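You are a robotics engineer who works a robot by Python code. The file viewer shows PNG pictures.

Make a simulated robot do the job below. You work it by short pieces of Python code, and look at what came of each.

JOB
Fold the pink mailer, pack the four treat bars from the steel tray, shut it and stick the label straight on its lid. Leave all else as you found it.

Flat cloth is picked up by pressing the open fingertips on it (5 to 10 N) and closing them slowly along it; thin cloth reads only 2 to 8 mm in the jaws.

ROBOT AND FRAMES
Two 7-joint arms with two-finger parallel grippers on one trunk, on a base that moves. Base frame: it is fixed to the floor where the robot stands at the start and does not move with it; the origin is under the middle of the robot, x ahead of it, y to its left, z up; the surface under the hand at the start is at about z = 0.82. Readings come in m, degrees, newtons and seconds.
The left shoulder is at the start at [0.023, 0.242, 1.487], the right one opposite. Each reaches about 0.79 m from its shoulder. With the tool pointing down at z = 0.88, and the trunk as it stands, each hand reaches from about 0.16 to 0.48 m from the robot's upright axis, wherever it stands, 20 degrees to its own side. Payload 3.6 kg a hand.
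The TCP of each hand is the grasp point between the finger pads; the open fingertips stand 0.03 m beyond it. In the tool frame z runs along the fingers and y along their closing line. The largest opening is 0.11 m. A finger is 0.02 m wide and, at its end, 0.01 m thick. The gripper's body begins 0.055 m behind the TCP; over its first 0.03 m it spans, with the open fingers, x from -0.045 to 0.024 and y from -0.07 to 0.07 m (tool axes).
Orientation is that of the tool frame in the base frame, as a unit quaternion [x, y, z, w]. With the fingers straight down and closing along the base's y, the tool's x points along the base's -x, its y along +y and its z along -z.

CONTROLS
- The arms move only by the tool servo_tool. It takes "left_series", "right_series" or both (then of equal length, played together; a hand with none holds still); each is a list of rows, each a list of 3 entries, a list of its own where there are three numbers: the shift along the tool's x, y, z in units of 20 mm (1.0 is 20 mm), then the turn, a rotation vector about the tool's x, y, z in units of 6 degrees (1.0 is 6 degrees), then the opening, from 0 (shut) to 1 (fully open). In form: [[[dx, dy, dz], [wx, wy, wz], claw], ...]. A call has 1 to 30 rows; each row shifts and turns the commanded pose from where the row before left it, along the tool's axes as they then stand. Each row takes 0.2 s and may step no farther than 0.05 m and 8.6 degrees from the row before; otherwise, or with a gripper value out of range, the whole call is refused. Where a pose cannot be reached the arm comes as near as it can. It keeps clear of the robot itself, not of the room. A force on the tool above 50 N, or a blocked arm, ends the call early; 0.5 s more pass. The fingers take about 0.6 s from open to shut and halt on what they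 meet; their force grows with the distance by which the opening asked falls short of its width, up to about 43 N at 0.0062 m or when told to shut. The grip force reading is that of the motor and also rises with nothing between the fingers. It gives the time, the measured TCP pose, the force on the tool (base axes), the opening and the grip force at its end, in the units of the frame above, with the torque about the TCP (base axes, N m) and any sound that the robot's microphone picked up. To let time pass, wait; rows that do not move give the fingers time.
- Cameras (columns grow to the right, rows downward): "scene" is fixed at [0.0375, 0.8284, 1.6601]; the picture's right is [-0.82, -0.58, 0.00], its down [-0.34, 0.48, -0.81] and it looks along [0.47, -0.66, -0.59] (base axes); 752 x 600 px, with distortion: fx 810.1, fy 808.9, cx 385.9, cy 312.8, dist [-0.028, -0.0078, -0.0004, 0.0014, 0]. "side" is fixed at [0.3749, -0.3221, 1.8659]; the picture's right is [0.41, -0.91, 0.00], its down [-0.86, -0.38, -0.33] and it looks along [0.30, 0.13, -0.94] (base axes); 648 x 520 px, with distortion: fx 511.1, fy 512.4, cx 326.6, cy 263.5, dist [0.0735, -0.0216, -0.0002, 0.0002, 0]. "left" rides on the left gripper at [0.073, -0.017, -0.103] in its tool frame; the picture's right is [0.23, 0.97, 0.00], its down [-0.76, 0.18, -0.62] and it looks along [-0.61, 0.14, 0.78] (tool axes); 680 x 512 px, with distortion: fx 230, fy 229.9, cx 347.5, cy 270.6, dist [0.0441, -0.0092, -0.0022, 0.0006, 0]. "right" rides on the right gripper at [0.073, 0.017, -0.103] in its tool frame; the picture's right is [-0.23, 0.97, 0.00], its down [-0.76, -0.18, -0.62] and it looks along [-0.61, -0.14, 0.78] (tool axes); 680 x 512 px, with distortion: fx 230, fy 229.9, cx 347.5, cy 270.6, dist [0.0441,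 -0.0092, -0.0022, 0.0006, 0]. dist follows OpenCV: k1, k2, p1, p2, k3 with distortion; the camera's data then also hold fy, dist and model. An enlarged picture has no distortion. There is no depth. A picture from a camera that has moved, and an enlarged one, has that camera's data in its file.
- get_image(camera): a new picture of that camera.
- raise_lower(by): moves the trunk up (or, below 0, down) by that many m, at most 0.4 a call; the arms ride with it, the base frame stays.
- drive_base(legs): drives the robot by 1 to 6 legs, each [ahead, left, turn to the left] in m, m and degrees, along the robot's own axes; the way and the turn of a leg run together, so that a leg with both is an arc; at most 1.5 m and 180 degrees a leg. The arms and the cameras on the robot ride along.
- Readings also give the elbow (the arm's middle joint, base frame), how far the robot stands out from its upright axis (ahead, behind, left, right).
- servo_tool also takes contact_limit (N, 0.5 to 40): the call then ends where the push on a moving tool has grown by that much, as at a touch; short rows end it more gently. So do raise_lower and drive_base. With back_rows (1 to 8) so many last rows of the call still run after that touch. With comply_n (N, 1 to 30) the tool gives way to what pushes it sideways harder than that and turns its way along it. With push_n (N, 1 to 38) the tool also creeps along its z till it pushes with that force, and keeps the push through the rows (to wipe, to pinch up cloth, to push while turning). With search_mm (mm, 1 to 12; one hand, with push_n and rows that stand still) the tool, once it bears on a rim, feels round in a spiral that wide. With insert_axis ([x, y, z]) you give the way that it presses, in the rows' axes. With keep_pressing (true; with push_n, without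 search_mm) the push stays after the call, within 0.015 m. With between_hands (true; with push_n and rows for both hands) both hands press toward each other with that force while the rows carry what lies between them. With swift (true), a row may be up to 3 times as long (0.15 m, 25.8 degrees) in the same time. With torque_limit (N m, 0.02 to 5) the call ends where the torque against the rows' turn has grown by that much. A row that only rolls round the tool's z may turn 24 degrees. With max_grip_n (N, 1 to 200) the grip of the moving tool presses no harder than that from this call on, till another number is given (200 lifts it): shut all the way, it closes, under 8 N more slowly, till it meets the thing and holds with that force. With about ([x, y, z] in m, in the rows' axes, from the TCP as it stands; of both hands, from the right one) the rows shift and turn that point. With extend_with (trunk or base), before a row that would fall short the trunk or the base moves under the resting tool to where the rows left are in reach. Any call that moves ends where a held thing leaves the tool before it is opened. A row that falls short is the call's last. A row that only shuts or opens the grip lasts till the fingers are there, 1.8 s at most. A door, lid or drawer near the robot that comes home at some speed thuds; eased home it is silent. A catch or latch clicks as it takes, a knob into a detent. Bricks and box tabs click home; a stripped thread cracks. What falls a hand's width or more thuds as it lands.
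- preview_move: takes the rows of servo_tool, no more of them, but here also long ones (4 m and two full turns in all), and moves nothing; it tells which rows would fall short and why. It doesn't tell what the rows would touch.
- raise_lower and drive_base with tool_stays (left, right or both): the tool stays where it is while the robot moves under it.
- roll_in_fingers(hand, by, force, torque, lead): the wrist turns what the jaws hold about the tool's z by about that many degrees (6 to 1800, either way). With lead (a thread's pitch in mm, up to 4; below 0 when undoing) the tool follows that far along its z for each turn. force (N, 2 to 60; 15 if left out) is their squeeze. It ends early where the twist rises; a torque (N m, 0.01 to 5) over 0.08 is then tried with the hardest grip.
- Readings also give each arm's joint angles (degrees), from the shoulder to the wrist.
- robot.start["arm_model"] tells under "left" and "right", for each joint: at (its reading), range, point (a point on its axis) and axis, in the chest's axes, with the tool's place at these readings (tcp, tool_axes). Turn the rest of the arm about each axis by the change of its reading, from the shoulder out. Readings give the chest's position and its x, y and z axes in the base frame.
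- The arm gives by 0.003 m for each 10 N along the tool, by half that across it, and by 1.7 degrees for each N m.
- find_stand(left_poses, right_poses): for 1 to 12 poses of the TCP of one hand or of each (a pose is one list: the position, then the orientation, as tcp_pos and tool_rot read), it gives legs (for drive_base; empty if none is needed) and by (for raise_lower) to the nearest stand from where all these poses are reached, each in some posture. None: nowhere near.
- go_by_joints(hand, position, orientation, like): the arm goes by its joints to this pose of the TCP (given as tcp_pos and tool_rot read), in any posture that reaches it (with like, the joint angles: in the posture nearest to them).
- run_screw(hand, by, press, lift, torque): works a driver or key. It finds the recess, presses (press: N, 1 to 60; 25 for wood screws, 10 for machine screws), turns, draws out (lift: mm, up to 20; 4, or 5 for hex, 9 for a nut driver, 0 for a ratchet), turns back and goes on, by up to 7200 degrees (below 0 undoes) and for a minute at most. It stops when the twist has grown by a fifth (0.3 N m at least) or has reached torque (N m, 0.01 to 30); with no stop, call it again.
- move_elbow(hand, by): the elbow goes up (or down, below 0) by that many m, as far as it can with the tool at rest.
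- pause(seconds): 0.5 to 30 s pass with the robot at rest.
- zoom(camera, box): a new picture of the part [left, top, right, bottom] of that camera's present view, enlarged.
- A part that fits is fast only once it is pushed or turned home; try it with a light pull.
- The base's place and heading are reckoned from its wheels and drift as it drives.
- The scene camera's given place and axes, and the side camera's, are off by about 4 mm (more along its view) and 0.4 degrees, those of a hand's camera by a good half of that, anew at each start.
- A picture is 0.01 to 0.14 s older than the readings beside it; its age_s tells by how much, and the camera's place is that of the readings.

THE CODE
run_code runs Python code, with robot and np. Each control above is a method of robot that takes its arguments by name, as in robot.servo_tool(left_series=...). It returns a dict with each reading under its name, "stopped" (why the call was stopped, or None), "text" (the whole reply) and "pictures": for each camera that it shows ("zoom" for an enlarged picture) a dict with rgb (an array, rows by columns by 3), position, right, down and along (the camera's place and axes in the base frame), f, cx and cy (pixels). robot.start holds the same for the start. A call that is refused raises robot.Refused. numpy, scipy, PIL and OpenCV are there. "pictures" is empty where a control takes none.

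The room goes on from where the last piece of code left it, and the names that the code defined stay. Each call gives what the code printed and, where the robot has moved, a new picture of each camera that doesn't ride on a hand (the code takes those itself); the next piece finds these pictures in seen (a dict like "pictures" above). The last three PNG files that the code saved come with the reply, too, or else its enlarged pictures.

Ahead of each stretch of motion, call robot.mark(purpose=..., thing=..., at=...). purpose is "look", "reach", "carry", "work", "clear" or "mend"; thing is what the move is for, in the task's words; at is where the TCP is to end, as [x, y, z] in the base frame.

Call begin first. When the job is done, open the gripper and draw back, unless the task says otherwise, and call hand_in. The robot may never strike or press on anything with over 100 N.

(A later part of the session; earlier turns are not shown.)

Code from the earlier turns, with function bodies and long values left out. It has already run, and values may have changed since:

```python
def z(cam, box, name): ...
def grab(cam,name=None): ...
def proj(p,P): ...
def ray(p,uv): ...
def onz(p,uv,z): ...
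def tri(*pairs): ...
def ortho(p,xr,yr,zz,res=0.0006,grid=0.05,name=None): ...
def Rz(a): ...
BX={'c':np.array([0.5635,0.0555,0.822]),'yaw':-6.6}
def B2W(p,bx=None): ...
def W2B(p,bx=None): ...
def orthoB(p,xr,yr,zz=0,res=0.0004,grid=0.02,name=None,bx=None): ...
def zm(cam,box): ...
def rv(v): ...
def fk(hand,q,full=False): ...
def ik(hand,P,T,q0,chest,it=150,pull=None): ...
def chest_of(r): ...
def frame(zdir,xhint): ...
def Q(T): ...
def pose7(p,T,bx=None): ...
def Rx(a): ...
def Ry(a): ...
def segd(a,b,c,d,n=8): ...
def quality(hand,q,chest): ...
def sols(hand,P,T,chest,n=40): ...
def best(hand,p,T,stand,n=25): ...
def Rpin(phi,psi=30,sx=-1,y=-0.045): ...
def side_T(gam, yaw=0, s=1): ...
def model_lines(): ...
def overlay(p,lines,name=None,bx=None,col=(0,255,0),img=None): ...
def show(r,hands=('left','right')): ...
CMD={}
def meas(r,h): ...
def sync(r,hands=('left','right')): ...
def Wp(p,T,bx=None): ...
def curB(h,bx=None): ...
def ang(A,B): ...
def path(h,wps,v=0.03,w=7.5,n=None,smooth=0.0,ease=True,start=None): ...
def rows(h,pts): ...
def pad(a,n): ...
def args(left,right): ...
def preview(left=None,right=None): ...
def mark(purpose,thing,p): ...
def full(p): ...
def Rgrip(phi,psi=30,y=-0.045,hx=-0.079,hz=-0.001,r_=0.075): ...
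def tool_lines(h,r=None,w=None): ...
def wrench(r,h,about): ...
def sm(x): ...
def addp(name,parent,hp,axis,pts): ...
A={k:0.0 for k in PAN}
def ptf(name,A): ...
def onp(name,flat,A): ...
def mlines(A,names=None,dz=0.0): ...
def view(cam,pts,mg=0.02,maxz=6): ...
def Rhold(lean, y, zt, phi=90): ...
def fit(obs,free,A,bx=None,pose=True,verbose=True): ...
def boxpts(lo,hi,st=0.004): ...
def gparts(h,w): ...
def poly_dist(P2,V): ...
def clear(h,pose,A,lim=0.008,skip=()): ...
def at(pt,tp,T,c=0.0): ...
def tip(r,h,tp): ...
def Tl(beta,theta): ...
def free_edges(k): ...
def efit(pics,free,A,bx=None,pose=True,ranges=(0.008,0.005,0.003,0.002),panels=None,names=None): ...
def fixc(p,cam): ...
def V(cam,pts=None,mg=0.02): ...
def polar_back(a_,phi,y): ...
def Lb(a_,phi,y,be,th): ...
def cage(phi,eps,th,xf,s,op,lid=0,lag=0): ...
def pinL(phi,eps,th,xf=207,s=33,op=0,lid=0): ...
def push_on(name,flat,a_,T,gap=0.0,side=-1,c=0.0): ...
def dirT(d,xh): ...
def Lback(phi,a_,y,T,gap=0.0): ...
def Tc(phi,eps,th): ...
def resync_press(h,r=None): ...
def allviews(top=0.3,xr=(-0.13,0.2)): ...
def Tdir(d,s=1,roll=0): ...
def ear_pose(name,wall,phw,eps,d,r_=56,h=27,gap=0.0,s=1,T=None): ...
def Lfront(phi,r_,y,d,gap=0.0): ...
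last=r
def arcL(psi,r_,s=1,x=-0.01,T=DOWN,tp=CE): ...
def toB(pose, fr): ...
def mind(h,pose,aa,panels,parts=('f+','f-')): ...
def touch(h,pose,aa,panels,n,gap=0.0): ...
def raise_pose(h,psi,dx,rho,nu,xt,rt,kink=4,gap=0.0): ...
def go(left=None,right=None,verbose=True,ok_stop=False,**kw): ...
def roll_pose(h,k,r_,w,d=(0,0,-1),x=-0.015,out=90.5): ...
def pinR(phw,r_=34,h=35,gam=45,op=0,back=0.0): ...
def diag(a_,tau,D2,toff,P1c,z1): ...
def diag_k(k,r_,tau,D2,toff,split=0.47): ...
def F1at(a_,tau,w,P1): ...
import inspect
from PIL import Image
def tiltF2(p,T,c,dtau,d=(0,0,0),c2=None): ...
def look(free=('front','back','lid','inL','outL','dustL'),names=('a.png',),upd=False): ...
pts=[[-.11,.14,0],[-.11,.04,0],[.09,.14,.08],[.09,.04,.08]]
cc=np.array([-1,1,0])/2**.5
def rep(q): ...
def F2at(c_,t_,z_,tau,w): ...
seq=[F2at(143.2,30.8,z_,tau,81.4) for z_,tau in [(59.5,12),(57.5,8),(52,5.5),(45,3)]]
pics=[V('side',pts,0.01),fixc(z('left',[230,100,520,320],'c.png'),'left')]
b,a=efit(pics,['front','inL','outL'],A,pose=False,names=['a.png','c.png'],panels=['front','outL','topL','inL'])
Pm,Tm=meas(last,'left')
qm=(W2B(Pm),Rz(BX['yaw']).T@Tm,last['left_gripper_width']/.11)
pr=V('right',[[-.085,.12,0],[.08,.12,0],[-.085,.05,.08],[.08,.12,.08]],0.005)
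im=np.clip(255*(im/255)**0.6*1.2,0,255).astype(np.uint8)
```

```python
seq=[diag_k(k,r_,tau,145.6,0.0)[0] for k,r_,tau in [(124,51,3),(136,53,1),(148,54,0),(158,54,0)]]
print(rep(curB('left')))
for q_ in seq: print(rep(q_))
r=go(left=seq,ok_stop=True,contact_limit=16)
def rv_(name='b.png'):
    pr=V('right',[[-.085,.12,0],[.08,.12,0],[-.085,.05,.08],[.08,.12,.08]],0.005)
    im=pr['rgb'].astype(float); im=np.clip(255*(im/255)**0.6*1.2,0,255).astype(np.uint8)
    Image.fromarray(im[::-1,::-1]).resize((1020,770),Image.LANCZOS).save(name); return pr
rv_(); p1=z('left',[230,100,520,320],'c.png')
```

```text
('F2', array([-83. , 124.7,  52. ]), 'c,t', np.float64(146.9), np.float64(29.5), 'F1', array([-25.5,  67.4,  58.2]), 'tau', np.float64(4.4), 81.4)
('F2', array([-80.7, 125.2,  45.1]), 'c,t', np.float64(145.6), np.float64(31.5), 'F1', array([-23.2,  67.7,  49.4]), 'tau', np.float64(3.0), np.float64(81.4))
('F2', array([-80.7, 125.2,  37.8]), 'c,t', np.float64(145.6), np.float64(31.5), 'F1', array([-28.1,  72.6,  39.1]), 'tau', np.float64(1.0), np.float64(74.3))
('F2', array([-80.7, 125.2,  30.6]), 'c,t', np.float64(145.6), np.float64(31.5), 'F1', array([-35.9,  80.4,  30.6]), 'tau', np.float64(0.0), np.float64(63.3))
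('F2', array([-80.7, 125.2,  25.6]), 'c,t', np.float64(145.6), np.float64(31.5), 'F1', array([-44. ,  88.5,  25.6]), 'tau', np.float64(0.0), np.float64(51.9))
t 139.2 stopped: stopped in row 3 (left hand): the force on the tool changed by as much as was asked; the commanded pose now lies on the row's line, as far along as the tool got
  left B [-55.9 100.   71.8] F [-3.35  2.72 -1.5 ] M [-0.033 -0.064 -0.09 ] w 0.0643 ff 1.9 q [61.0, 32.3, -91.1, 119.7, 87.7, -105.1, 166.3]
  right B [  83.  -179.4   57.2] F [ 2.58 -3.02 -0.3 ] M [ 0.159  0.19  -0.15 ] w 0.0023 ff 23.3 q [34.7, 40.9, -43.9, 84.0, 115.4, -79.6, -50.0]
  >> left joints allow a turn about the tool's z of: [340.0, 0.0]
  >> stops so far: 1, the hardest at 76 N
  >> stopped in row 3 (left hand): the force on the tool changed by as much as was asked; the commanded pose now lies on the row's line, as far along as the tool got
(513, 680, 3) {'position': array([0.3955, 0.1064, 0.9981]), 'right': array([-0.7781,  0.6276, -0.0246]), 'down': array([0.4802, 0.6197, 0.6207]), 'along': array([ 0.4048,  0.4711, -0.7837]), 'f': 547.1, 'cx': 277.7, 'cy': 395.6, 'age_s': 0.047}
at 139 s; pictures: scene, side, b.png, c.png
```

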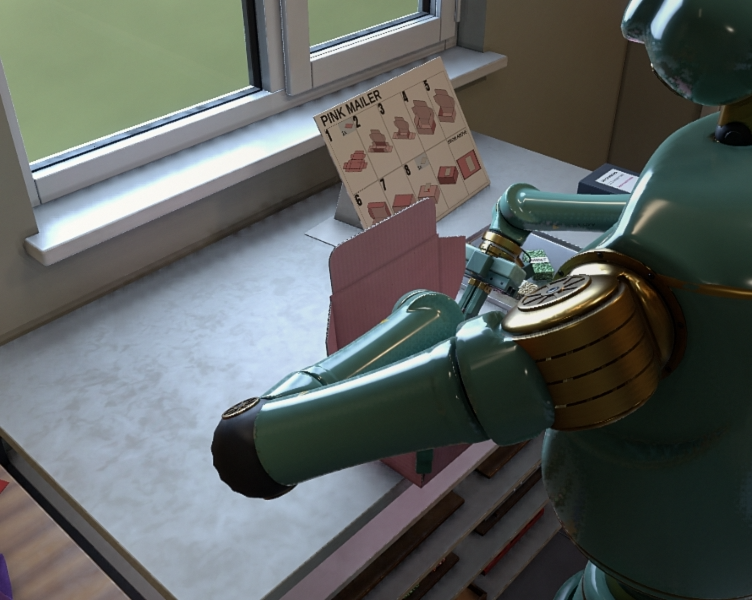

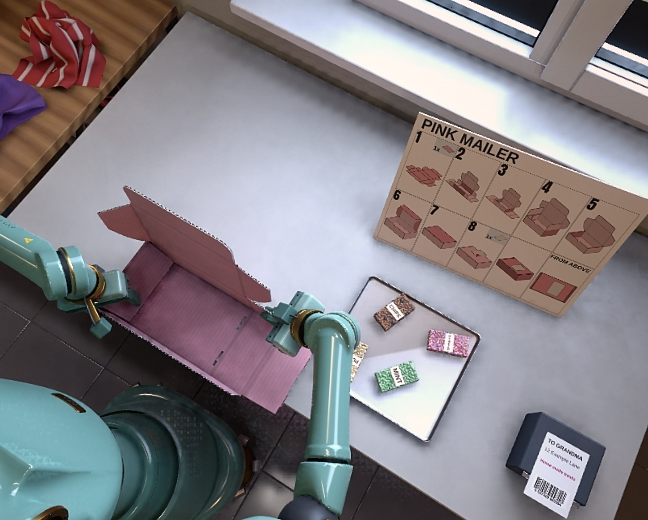

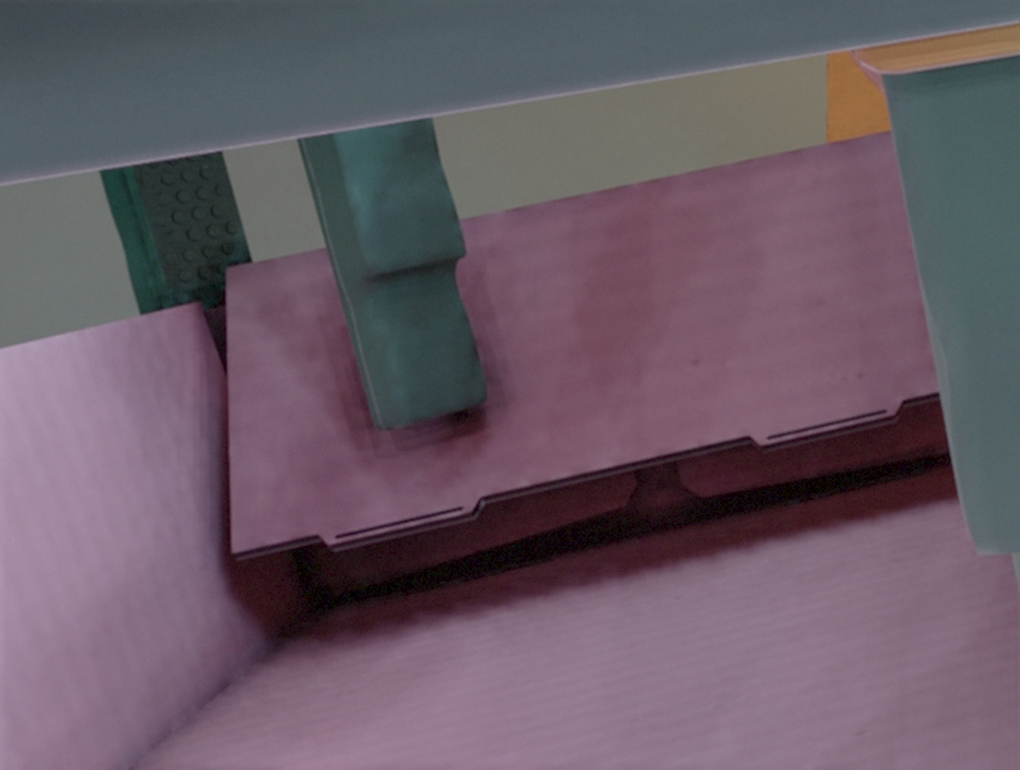

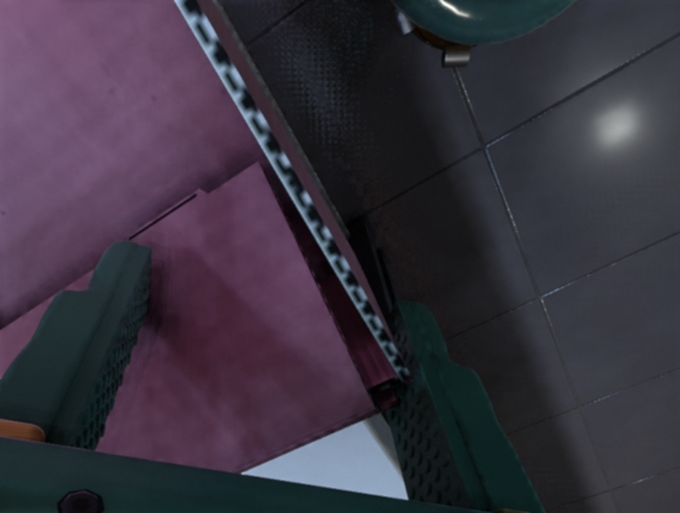

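```python
A.update(topL=66,inL=74,outL=89)
b,a=look(free=('front','back','lid','dustL'),upd=True)
pr=rv_()
b,a=efit([pr,V('side',pts,0.01)],['inL'],A,pose=False,names=['b.png'],panels=['inL'])
A.update(a)
Pm,Tm=meas(last,'left'); qm=(W2B(Pm),Rz(BX['yaw']).T@Tm,last['left_gripper_width']/.11); print(rep(qm),clear('left',qm,a)); print(rep(curB('left')))
print(curB('right')[0]*1000, pinR(90)[0][0]*1000)
```

```text
shift [ 3.6 -2.7] dyaw -0.39 {'front': 85.7, 'back': 86.8, 'lid': -2.1, 'dustL': 39.2} n 414 med 0.48
shift [0. 0.] dyaw 0.0 {'inL': 78.3} n 55 med 0.48
('F2', array([-82.5, 124.4,  41.1]), 'c,t', np.float64(146.3), np.float64(29.6), 'F1', array([-36.8,  79.2,  42.6]), 'tau', np.float64(1.3), 64.3) {'f+/front': np.float64(1.5), 'f+/feL': np.float64(1.5), 'f+/outL': np.float64(1.2), 'f+/topL': np.float64(5.5), 'f-/inL': np.float64(4.6)}
('F2', array([-78.1, 120. ,  41.2]), 'c,t', np.float64(140.1), np.float64(29.7), 'F1', array([-41.2,  83.5,  42.4]), 'tau', np.float64(1.3), np.float64(51.9))
[  76.43774067 -169.56781972   56.21320344] [  76.65541899 -175.63987842   56.21320344]
at 139 s; pictures: a.png, b.png
```

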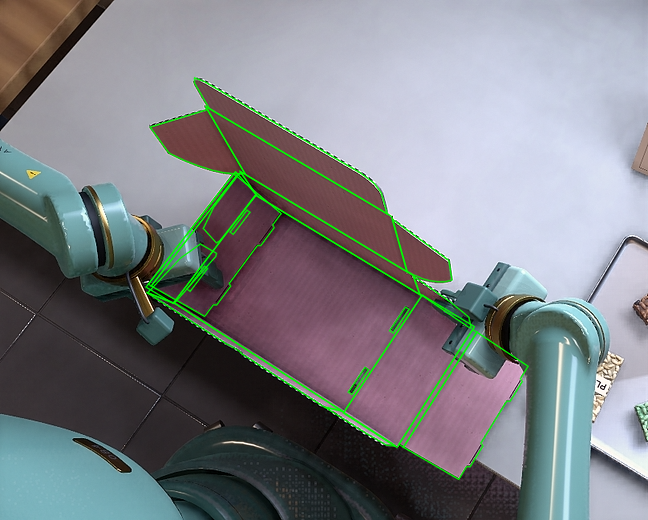

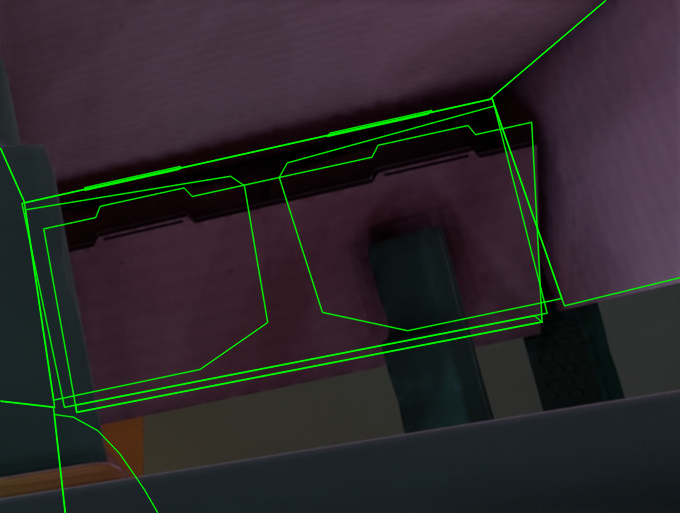

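```python
sync(last); CMD['left'][2]=0.0638/.11
A.update(topL=64,inL=71)
ws=[58,52,46,40,35,30,26,22]
seq=[];prev=63.8
for w_ in ws:
    q_=F2at(145.8,30.0,41,0.5,w_); seq.append((q_[0],q_[1],prev/110)); prev=w_
seq.append((seq[-1][0],seq[-1][1],prev/110))
for q_ in seq[-3:]: print(rep(q_))
r=go(left=seq,ok_stop=True,max_grip_n=25)
print(r['text'][-400:])
rv_(); p1=z('left',[230,100,520,320],'c.png')
```

```text
('F2', array([-83.3, 125.7,  41. ]), 'c,t', np.float64(147.8), np.float64(30.0), 'F1', array([-62.1, 104.5,  41.2]), 'tau', np.float64(0.5), 30.0)
('F2', array([-83.3, 125.7,  41. ]), 'c,t', np.float64(147.8), np.float64(30.0), 'F1', array([-64.9, 107.3,  41.2]), 'tau', np.float64(0.5), 26.0)
('F2', array([-81.9, 124.3,  41. ]), 'c,t', np.float64(145.8), np.float64(30.0), 'F1', array([-66.3, 108.8,  41.2]), 'tau', np.float64(0.5), 22.0)
t 141.5 stopped: None
  left B [-72.5 117.3  72.1] F [-3.37  4.31  0.3 ] M [-0.143 -0.068 -0.21 ] w 0.0237 ff 14.3 q [60.6, 35.0, -91.9, 122.9, 87.6, -105.3, 166.8]
  right B [  80.7 -175.8   56.7] F [ 3.27 -2.71  0.1 ] M [ 0.124  0.137 -0.18 ] w 0.0023 ff 23.4 q [34.7, 40.8, -43.9, 84.0, 115.3, -79.4, -50.0]
  >> left joints allow a turn about the tool's z of: [340.0, 0.0]
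  >> stops so far: 1, the hardest at 76 N
ight_elbow: [0.2594, -0.3435, 1.0626]
left joints allow a turn about the tool's z of: [340.0, 0.0]
trunk travel left (down, up): [-0.383, 0.38]
robot x, y, heading: [0.1177, 0.1058, -6.9]
stands out: [0.514, 0.321, 0.457, 0.508]
chest position: [0.1488, 0.1026, 1.2693]
chest axes: [[0.9897, -0.1159, -0.0841], [0.1164, 0.9932, 0.0001], [0.0836, -0.0099, 0.9965]]
stops so far: 1, the hardest at 76 N
(513, 680, 3) {'position': array([0.3854, 0.1221, 0.9974]), 'right': array([-0.7742,  0.6328, -0.013 ]), 'down': array([0.4899, 0.6121, 0.6207]), 'along': array([ 0.4008,  0.4742, -0.784 ]), 'f': 547.1, 'cx': 277.7, 'cy': 395.6, 'age_s': 0.031}
at 142 s; pictures: scene, side, b.png, c.png
```

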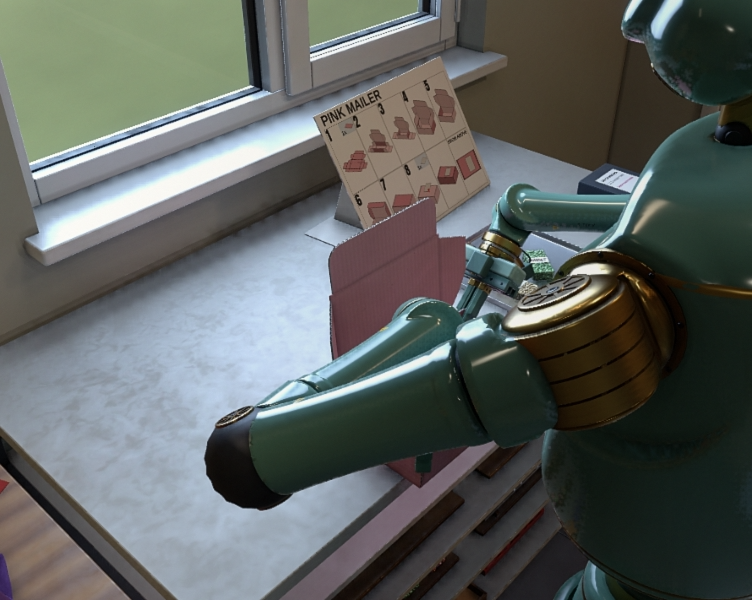

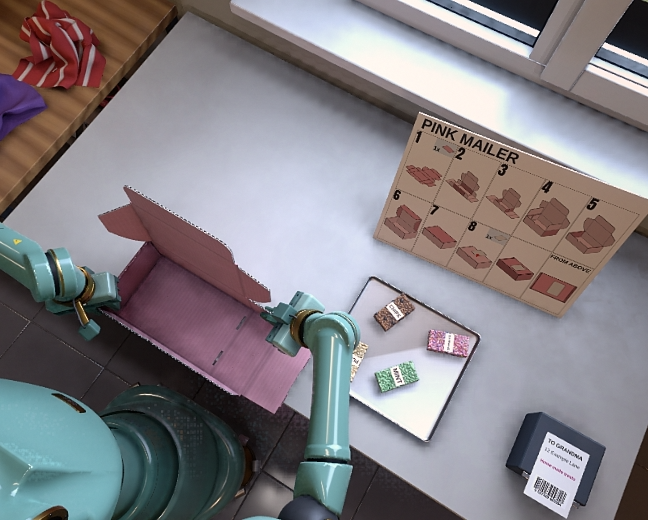

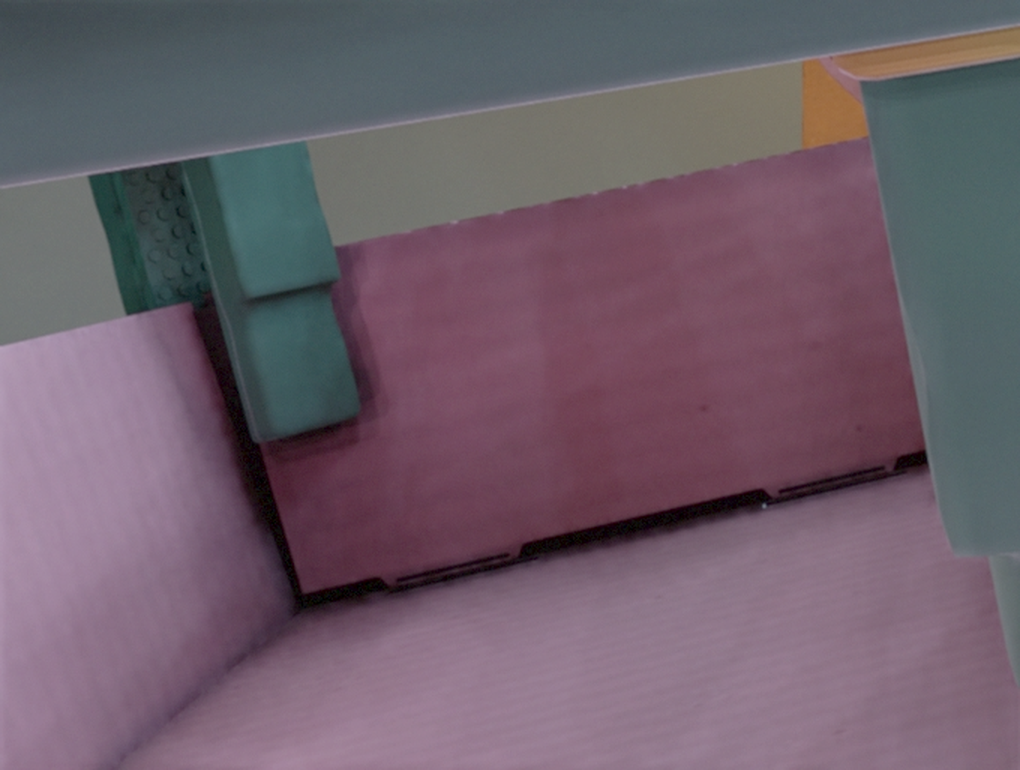

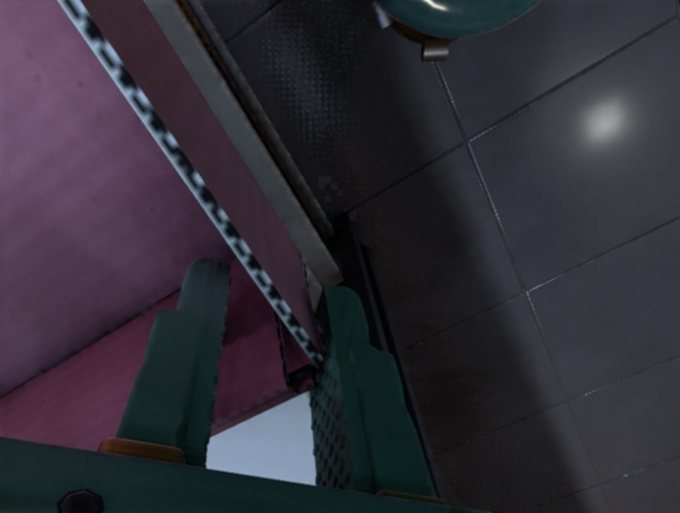

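```python
print(r['text'][:300]); print([k for k in r.keys()])
def bright(p,name,flip=False,g=0.55,sc=2):
    im=p['rgb'].astype(float); im=np.clip(255*(im/255)**g*1.15,0,255).astype(np.uint8)
    if flip: im=im[::-1,::-1]
    Image.fromarray(im).resize((int(im.shape[1]*sc),int(im.shape[0]*sc)),Image.LANCZOS).save(name)
pr=V('right',[[-.07,.117,0],[.07,.117,0]],0.005); bright(pr,'a.png',True)
ps=V('side',[[-.08,.117,0],[.08,.117,0],[.08,.117,.075]],0.005); bright(ps,'b.png')
pl=V('left',[[-.06,.117,0],[.06,.117,0]],0.005); bright(pl,'c.png')
```

```text
t: 141.5
left_tcp_pos: [0.4336, 0.1804, 0.8941]
left_tool_rot: [-0.324, 0.946, -0.005, 0.001]
left_force: [-2.8, 4.7, 0.3]
left_ft_torque: [-0.15, -0.05, -0.21]
left_gripper_width: 0.0237
left_finger_force: 14.3
left_joint angles: [60.6, 35.0, -91.9, 122.9, 87.6, -105.3, 166.8]
left_elbow: [0.4378, 
['stopped', 'text', 't', 'left_tcp_pos', 'left_tool_rot', 'left_force', 'left_ft_torque', 'left_gripper_width', 'left_finger_force', 'left_joint angles', 'left_elbow', 'right_tcp_pos', 'right_tool_rot', 'right_force', 'right_ft_torque', 'right_gripper_width', 'right_finger_force', 'right_joint angles', 'right_elbow', "left joints allow a turn about the tool's z of", 'trunk travel left (down, up)', 'robot x, y, heading', 'stands out', 'chest position', 'chest axes', 'stops so far', 'pictures']
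at 142 s; pictures: a.png, b.png, c.png
```

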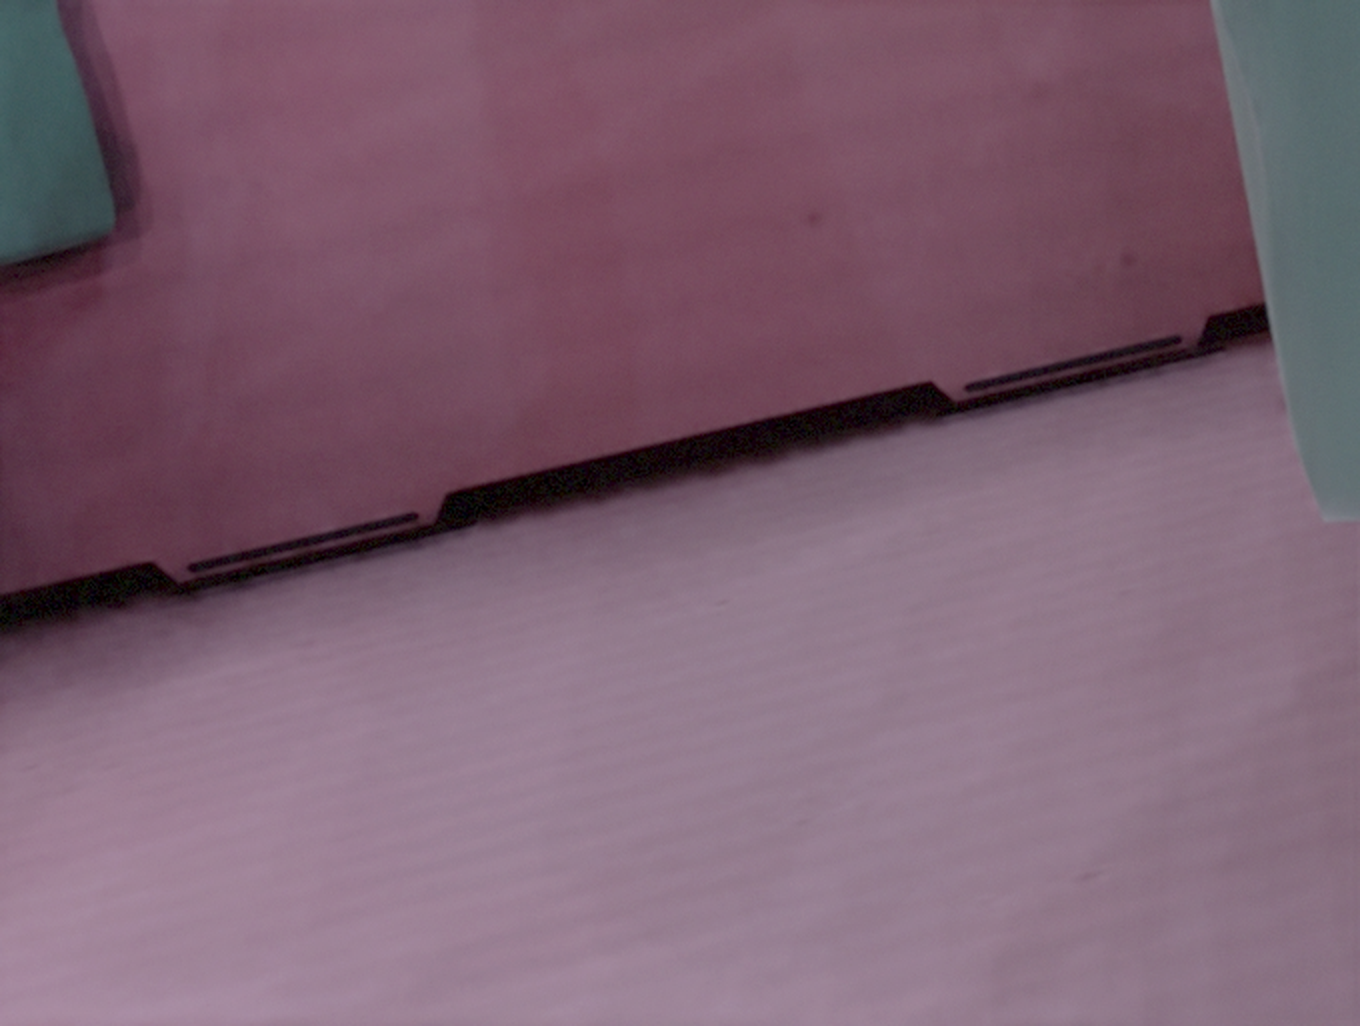

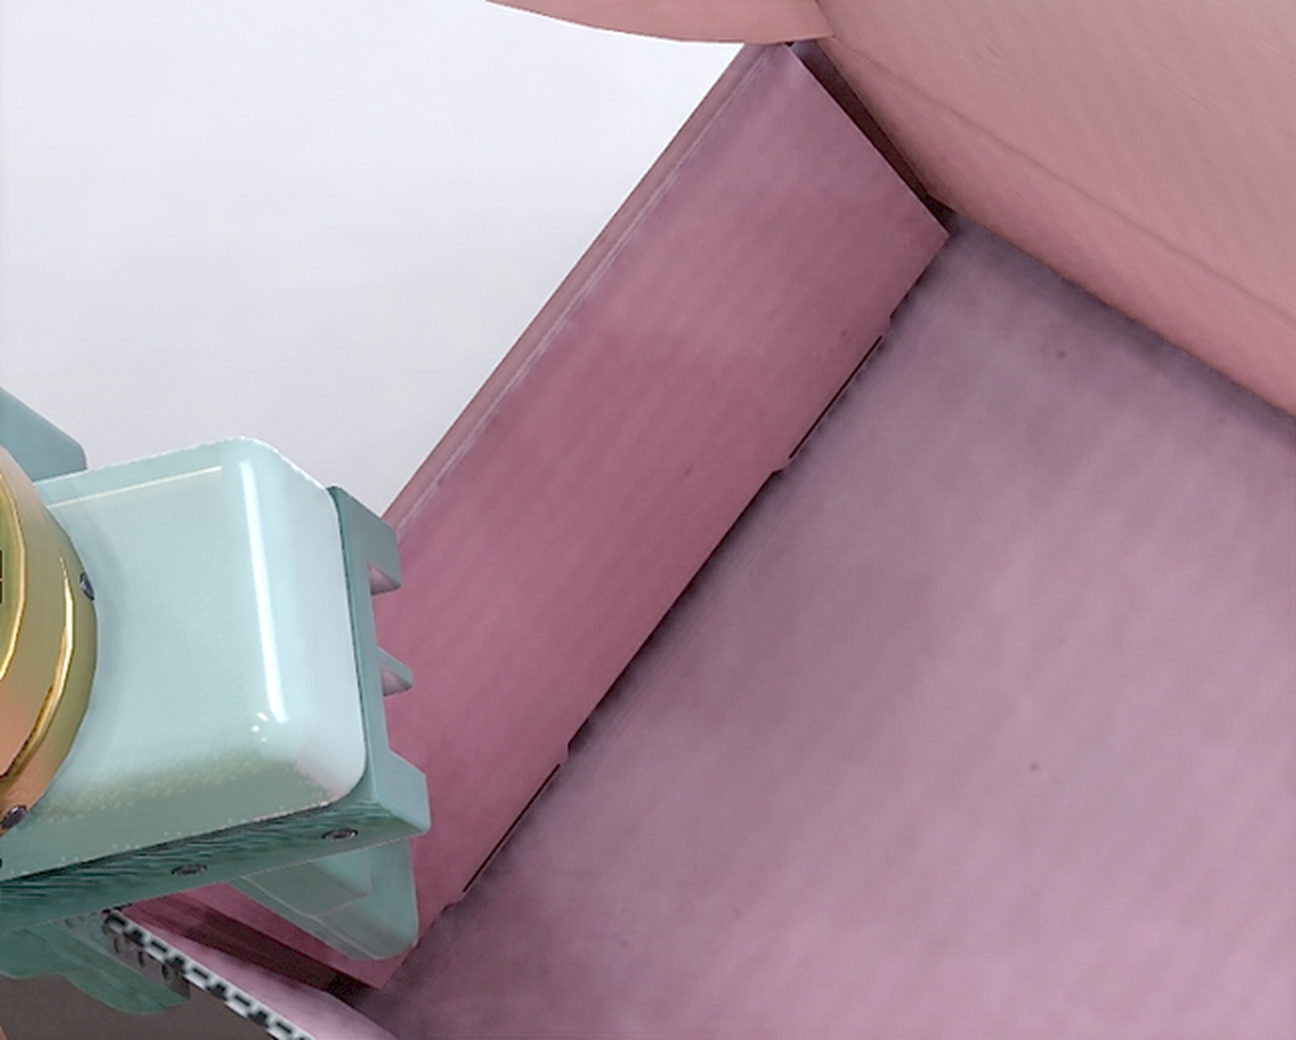

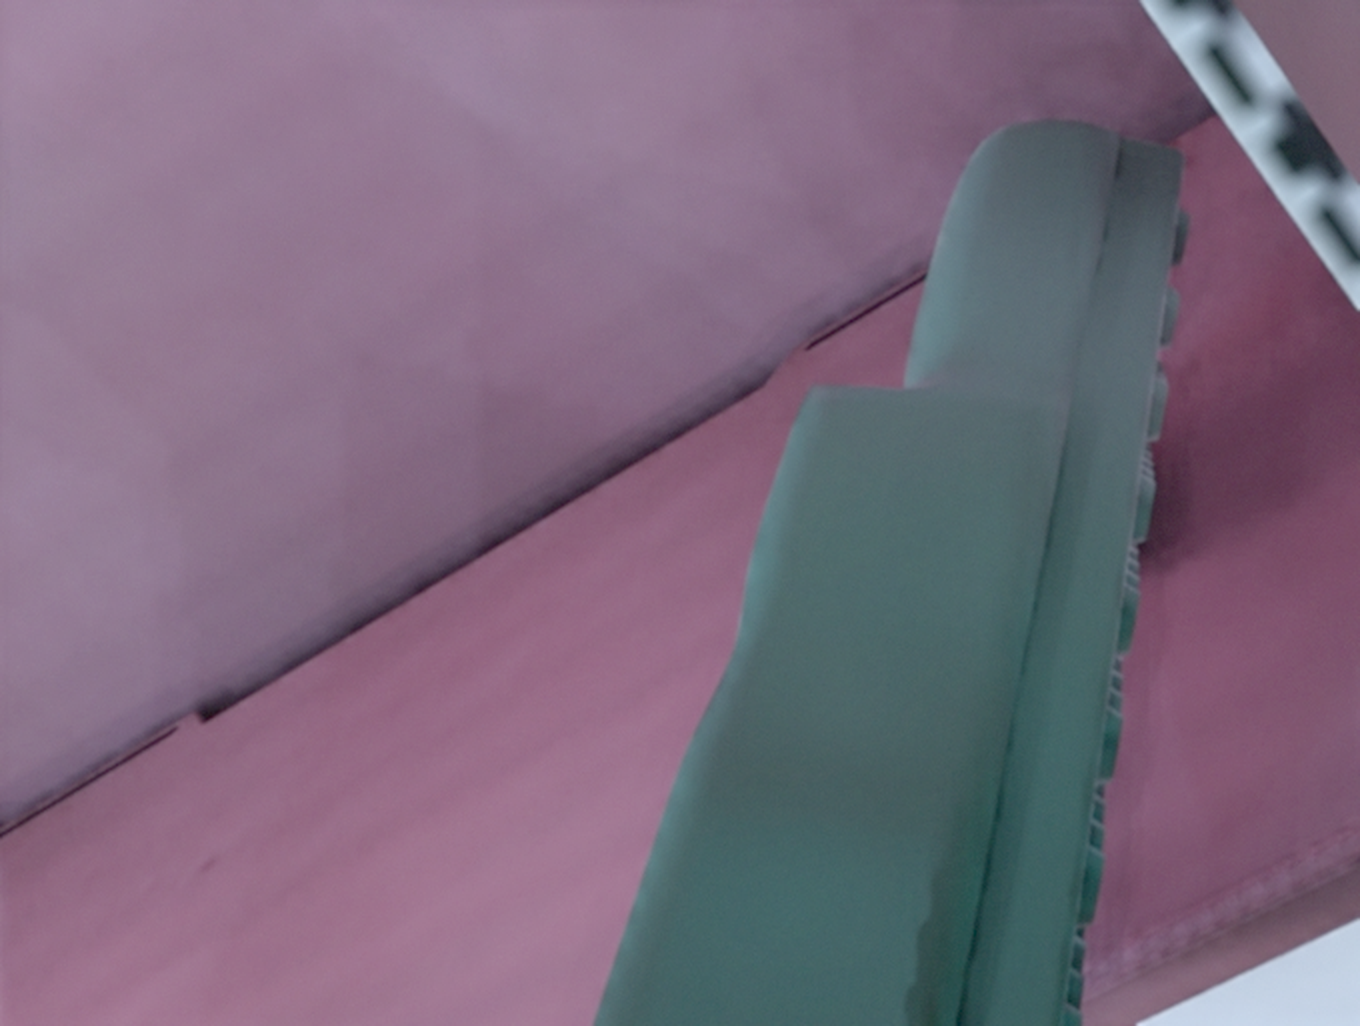

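```python
A.update(topL=90,inL=90,outL=90,feL=90)
b,a=look(free=('front','back','lid','dustL'),upd=True)
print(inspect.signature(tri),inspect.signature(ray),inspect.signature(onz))
def onplane(p,uv,axis,val):
    o=W2B(p['position']); d=W2B(p['position']+ray(p,uv))-o
    return (o+d*(val/1000-o[axis])/d[axis])*1000
H,W=pr['rgb'].shape[:2]
fl=lambda u,v:(W-1-(u-0.5)/2,H-1-(v-0.5)/2)
for nm,uv in [('tabF bl',(175,585)),('tabF br',(435,531)),('wall bottom',(447,492)),('wall bottom2',(932,381)),('tabB bl',(955,402)),('tabB br',(1198,346))]:
    print(nm,onplane(pr,fl(*uv),1,115).round(1))
for nm,uv in [('slotF l',(185,595)),('slotF r',(476,525)),('slotB r',(1224,349))]:
    print(nm,onplane(pr,fl(*uv),1,114.5).round(1),onplane(pr,fl(*uv),2,1.5).round(1))
for nm,uv in [('inner bottom back corner',(949,235)),('tabB',(783,470)),('tabF',(569,758)),('tabF2',(462,900))]:
    print(nm,[onplane(ps,((uv[0]-.5)/2,(uv[1]-.5)/2),2,zz).round(1) for zz in (1.5,3,6)])
for nm,uv in [('inner top back corner',(785,45)),('outer top',(745,45)),('outer top2',(385,513)),('inner top2',(402,530))]:
    print(nm,[onplane(ps,((uv[0]-.5)/2,(uv[1]-.5)/2),2,zz).round(1) for zz in (73.5,75,78)])
im=overlay(ps,mlines(A)); Image.fromarray(im).resize((1296,1040),Image.LANCZOS).save('b.png')
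pr2=V('right',[[-.085,.12,0],[.08,.12,0],[-.085,.12,.08],[.08,.12,.08]],0.005); q_=dict(pr2); q_['rgb']=np.clip(255*(pr2['rgb']/255.)**0.55*1.15,0,255).astype(np.uint8)
Image.fromarray(overlay(q_,mlines(A))[::-1,::-1]).resize((1360,1026),Image.LANCZOS).save('a.png')
```

```text
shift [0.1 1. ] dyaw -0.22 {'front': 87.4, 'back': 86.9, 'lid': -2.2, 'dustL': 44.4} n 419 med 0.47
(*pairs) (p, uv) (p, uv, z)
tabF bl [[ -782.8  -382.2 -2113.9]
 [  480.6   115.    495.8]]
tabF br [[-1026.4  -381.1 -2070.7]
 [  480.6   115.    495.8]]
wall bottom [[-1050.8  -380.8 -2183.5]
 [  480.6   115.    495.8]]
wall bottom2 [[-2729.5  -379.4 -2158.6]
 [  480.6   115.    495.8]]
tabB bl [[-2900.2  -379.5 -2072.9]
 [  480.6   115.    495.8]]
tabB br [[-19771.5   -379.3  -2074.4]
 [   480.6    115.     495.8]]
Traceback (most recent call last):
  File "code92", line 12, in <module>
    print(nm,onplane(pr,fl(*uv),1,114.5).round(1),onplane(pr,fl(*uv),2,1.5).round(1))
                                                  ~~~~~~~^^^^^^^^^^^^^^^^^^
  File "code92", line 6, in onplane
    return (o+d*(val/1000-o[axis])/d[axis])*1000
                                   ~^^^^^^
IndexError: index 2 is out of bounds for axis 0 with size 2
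at 142 s; pictures: a.png
```

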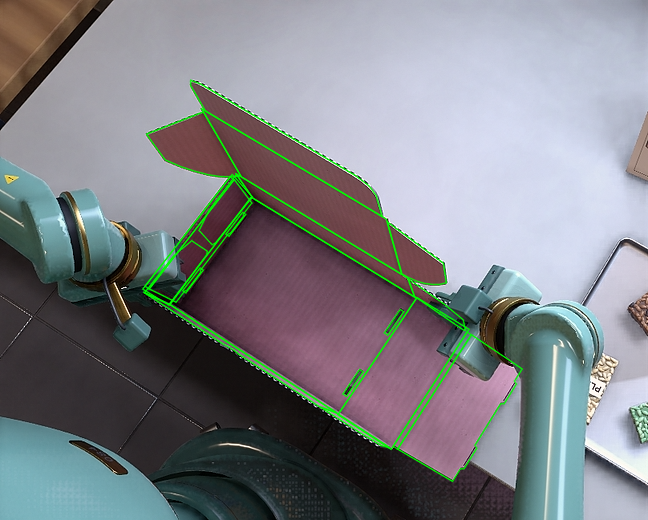

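```python
def onplane(p,uv,axis,val):
    o_,d_=ray(p,uv); o=W2B(o_); d=W2B(o_+d_)-o
    return (o+d*(val/1000-o[axis])/d[axis])*1000
for nm,uv in [('tabF bl',(175,585)),('tabF br',(435,531)),('wall bottom',(447,492)),('wall bottom2',(932,381)),('tabB bl',(955,402)),('tabB br',(1198,346))]:
    print(nm,onplane(pr,fl(*uv),1,115).round(1))
for nm,uv in [('slotF l',(185,595)),('slotF r',(476,525)),('slotB r',(1224,349))]:
    print(nm,onplane(pr,fl(*uv),1,114.5).round(1),onplane(pr,fl(*uv),2,1.5).round(1))
for nm,uv in [('inner bottom back corner',(949,235)),('tabB',(783,470)),('tabF',(569,758)),('tabF2',(462,900))]:
    print(nm,[onplane(ps,((uv[0]-.5)/2,(uv[1]-.5)/2),2,zz).round(1) for zz in (1.5,3,6)])
for nm,uv in [('inner top back corner',(785,45)),('outer top',(745,45)),('outer top2',(385,513)),('inner top2',(402,530))]:
    print(nm,[onplane(ps,((uv[0]-.5)/2,(uv[1]-.5)/2),2,zz).round(1) for zz in (73.5,75,78)])
im=overlay(ps,mlines(A)); Image.fromarray(im).resize((1296,1040),Image.LANCZOS).save('b.png')
pr2=V('right',[[-.085,.12,0],[.08,.12,0],[-.085,.12,.08],[.08,.12,.08]],0.005); q_=dict(pr2); q_['rgb']=np.clip(255*(pr2['rgb']/255.)**0.55*1.15,0,255).astype(np.uint8)
Image.fromarray(overlay(q_,mlines(A))[::-1,::-1]).resize((1360,1026),Image.LANCZOS).save('a.png')
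```

```text
tabF bl [-53.8 115.    3.7]
tabF br [-26.2 115.    3.3]
wall bottom [-24.  115.    7.3]
wall bottom2 [ 29.4 115.    7.8]
tabB bl [ 31.3 115.    4.9]
tabB br [ 58.9 115.    5.2]
slotF l [-52.9 114.5   2.5] [-54.5 119.9   1.5]
slotF r [-21.8 114.5   3.1] [-23.5 123.2   1.5]
slotB r [ 61.7 114.5   4.3] [ 61.6 129.9   1.5]
inner bottom back corner [array([ 75.4, 112.7,   1.5]), array([ 75.2, 112. ,   3. ]), array([ 74.8, 110.6,   6. ])]
tabB [array([ 29.2, 110.9,   1.5]), array([ 29.1, 110.2,   3. ]), array([ 28.8, 108.8,   6. ])]
tabF [array([-26.7, 110.2,   1.5]), array([-26.8, 109.5,   3. ]), array([-26.9, 108.1,   6. ])]
tabF2 [array([-53.9, 110.1,   1.5]), array([-53.9, 109.4,   3. ]), array([-53.9, 107.9,   6. ])]
inner top back corner [array([ 77.4, 118.5,  73.5]), array([ 77.2, 117.7,  75. ]), array([ 76.8, 116.1,  78. ])]
outer top [array([ 74.3, 123.7,  73.5]), array([ 74. , 122.9,  75. ]), array([ 73.6, 121.3,  78. ])]
outer top2 [array([-13.7, 123.1,  73.5]), array([-13.7, 122.3,  75. ]), array([-13.9, 120.7,  78. ])]
inner top2 [array([-14.4, 119.2,  73.5]), array([-14.5, 118.4,  75. ]), array([-14.7, 116.9,  78. ])]
at 142 s; pictures: b.png, a.png
```

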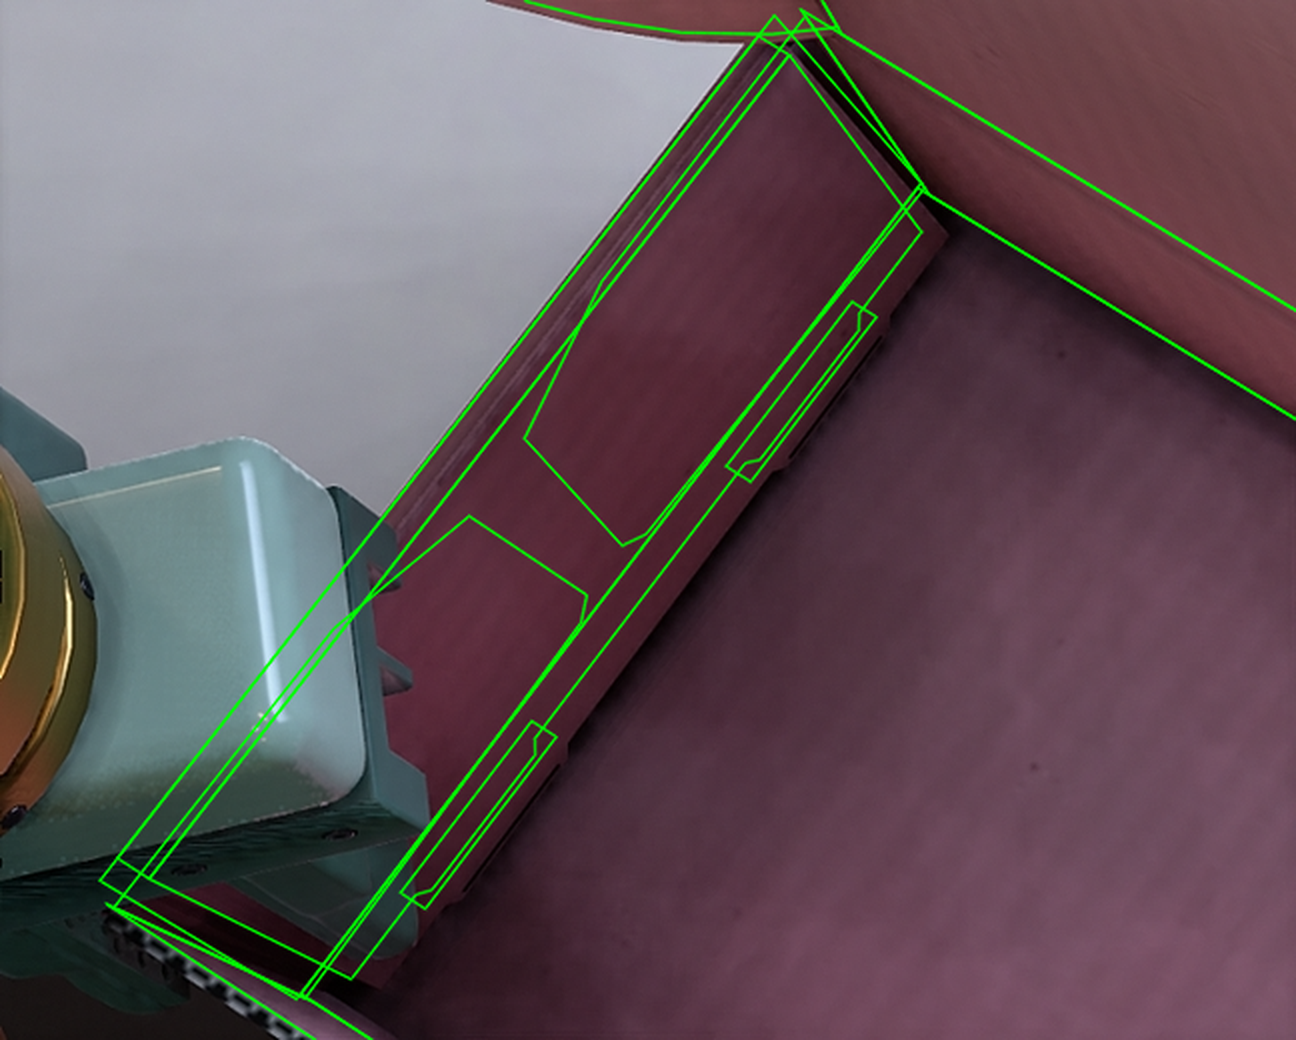

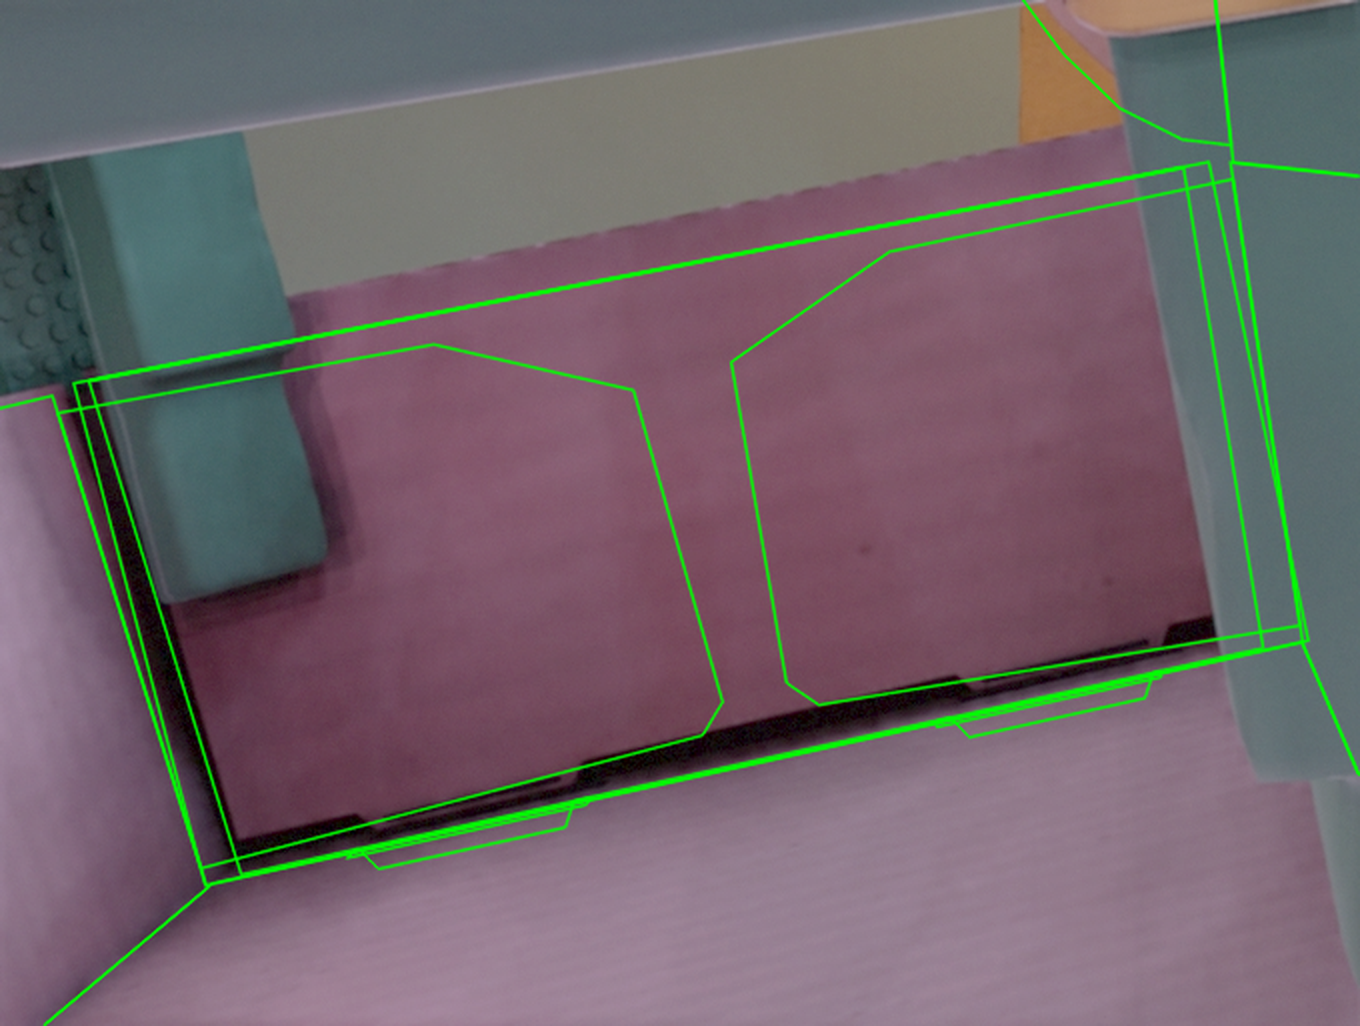

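```python
p,T,c=curB('left')
seq=[(p+cc*0.0012,T,22/110),(p+cc*0.0022,T,18/110),(p+cc*0.0028-[0,0,.0005],T,14/110),(p+cc*0.003-[0,0,.001],T,14/110),(p+cc*0.003-[0,0,.001],T,14/110)]
r=go(left=seq,ok_stop=True,max_grip_n=40)
print([l for l in r['text'].split('\n') if 'sound' in l or 'click' in l or 'heard' in l])
pr=V('right',[[-.085,.12,0],[.08,.12,0],[-.085,.12,.08],[.08,.12,.08]],0.005); bright(pr,'a.png',True,sc=1.5)
ps=V('side',[[-.08,.117,0],[.08,.117,0],[.08,.117,.075]],0.005); bright(ps,'b.png',sc=1.5)
```

```text
t 143.1 stopped: None
  left B [-74.8 117.1  71.8] F [-2.92  0.73  0.1 ] M [-0.066  0.193 -0.63 ] w 0.0196 ff 38.3 q [60.3, 35.3, -92.1, 123.4, 87.0, -105.2, 166.3]
  right B [  80.1 -176.7   57. ] F [ 3.58 -1.15  1.1 ] M [ 0.01   0.001 -0.18 ] w 0.0023 ff 24.2 q [34.8, 40.8, -44.0, 84.2, 115.0, -79.4, -49.9]
  >> left joints allow a turn about the tool's z of: [340.0, 0.0]
  >> stops so far: 1, the hardest at 76 N
[]
at 143 s; pictures: scene, side, a.png, b.png
```

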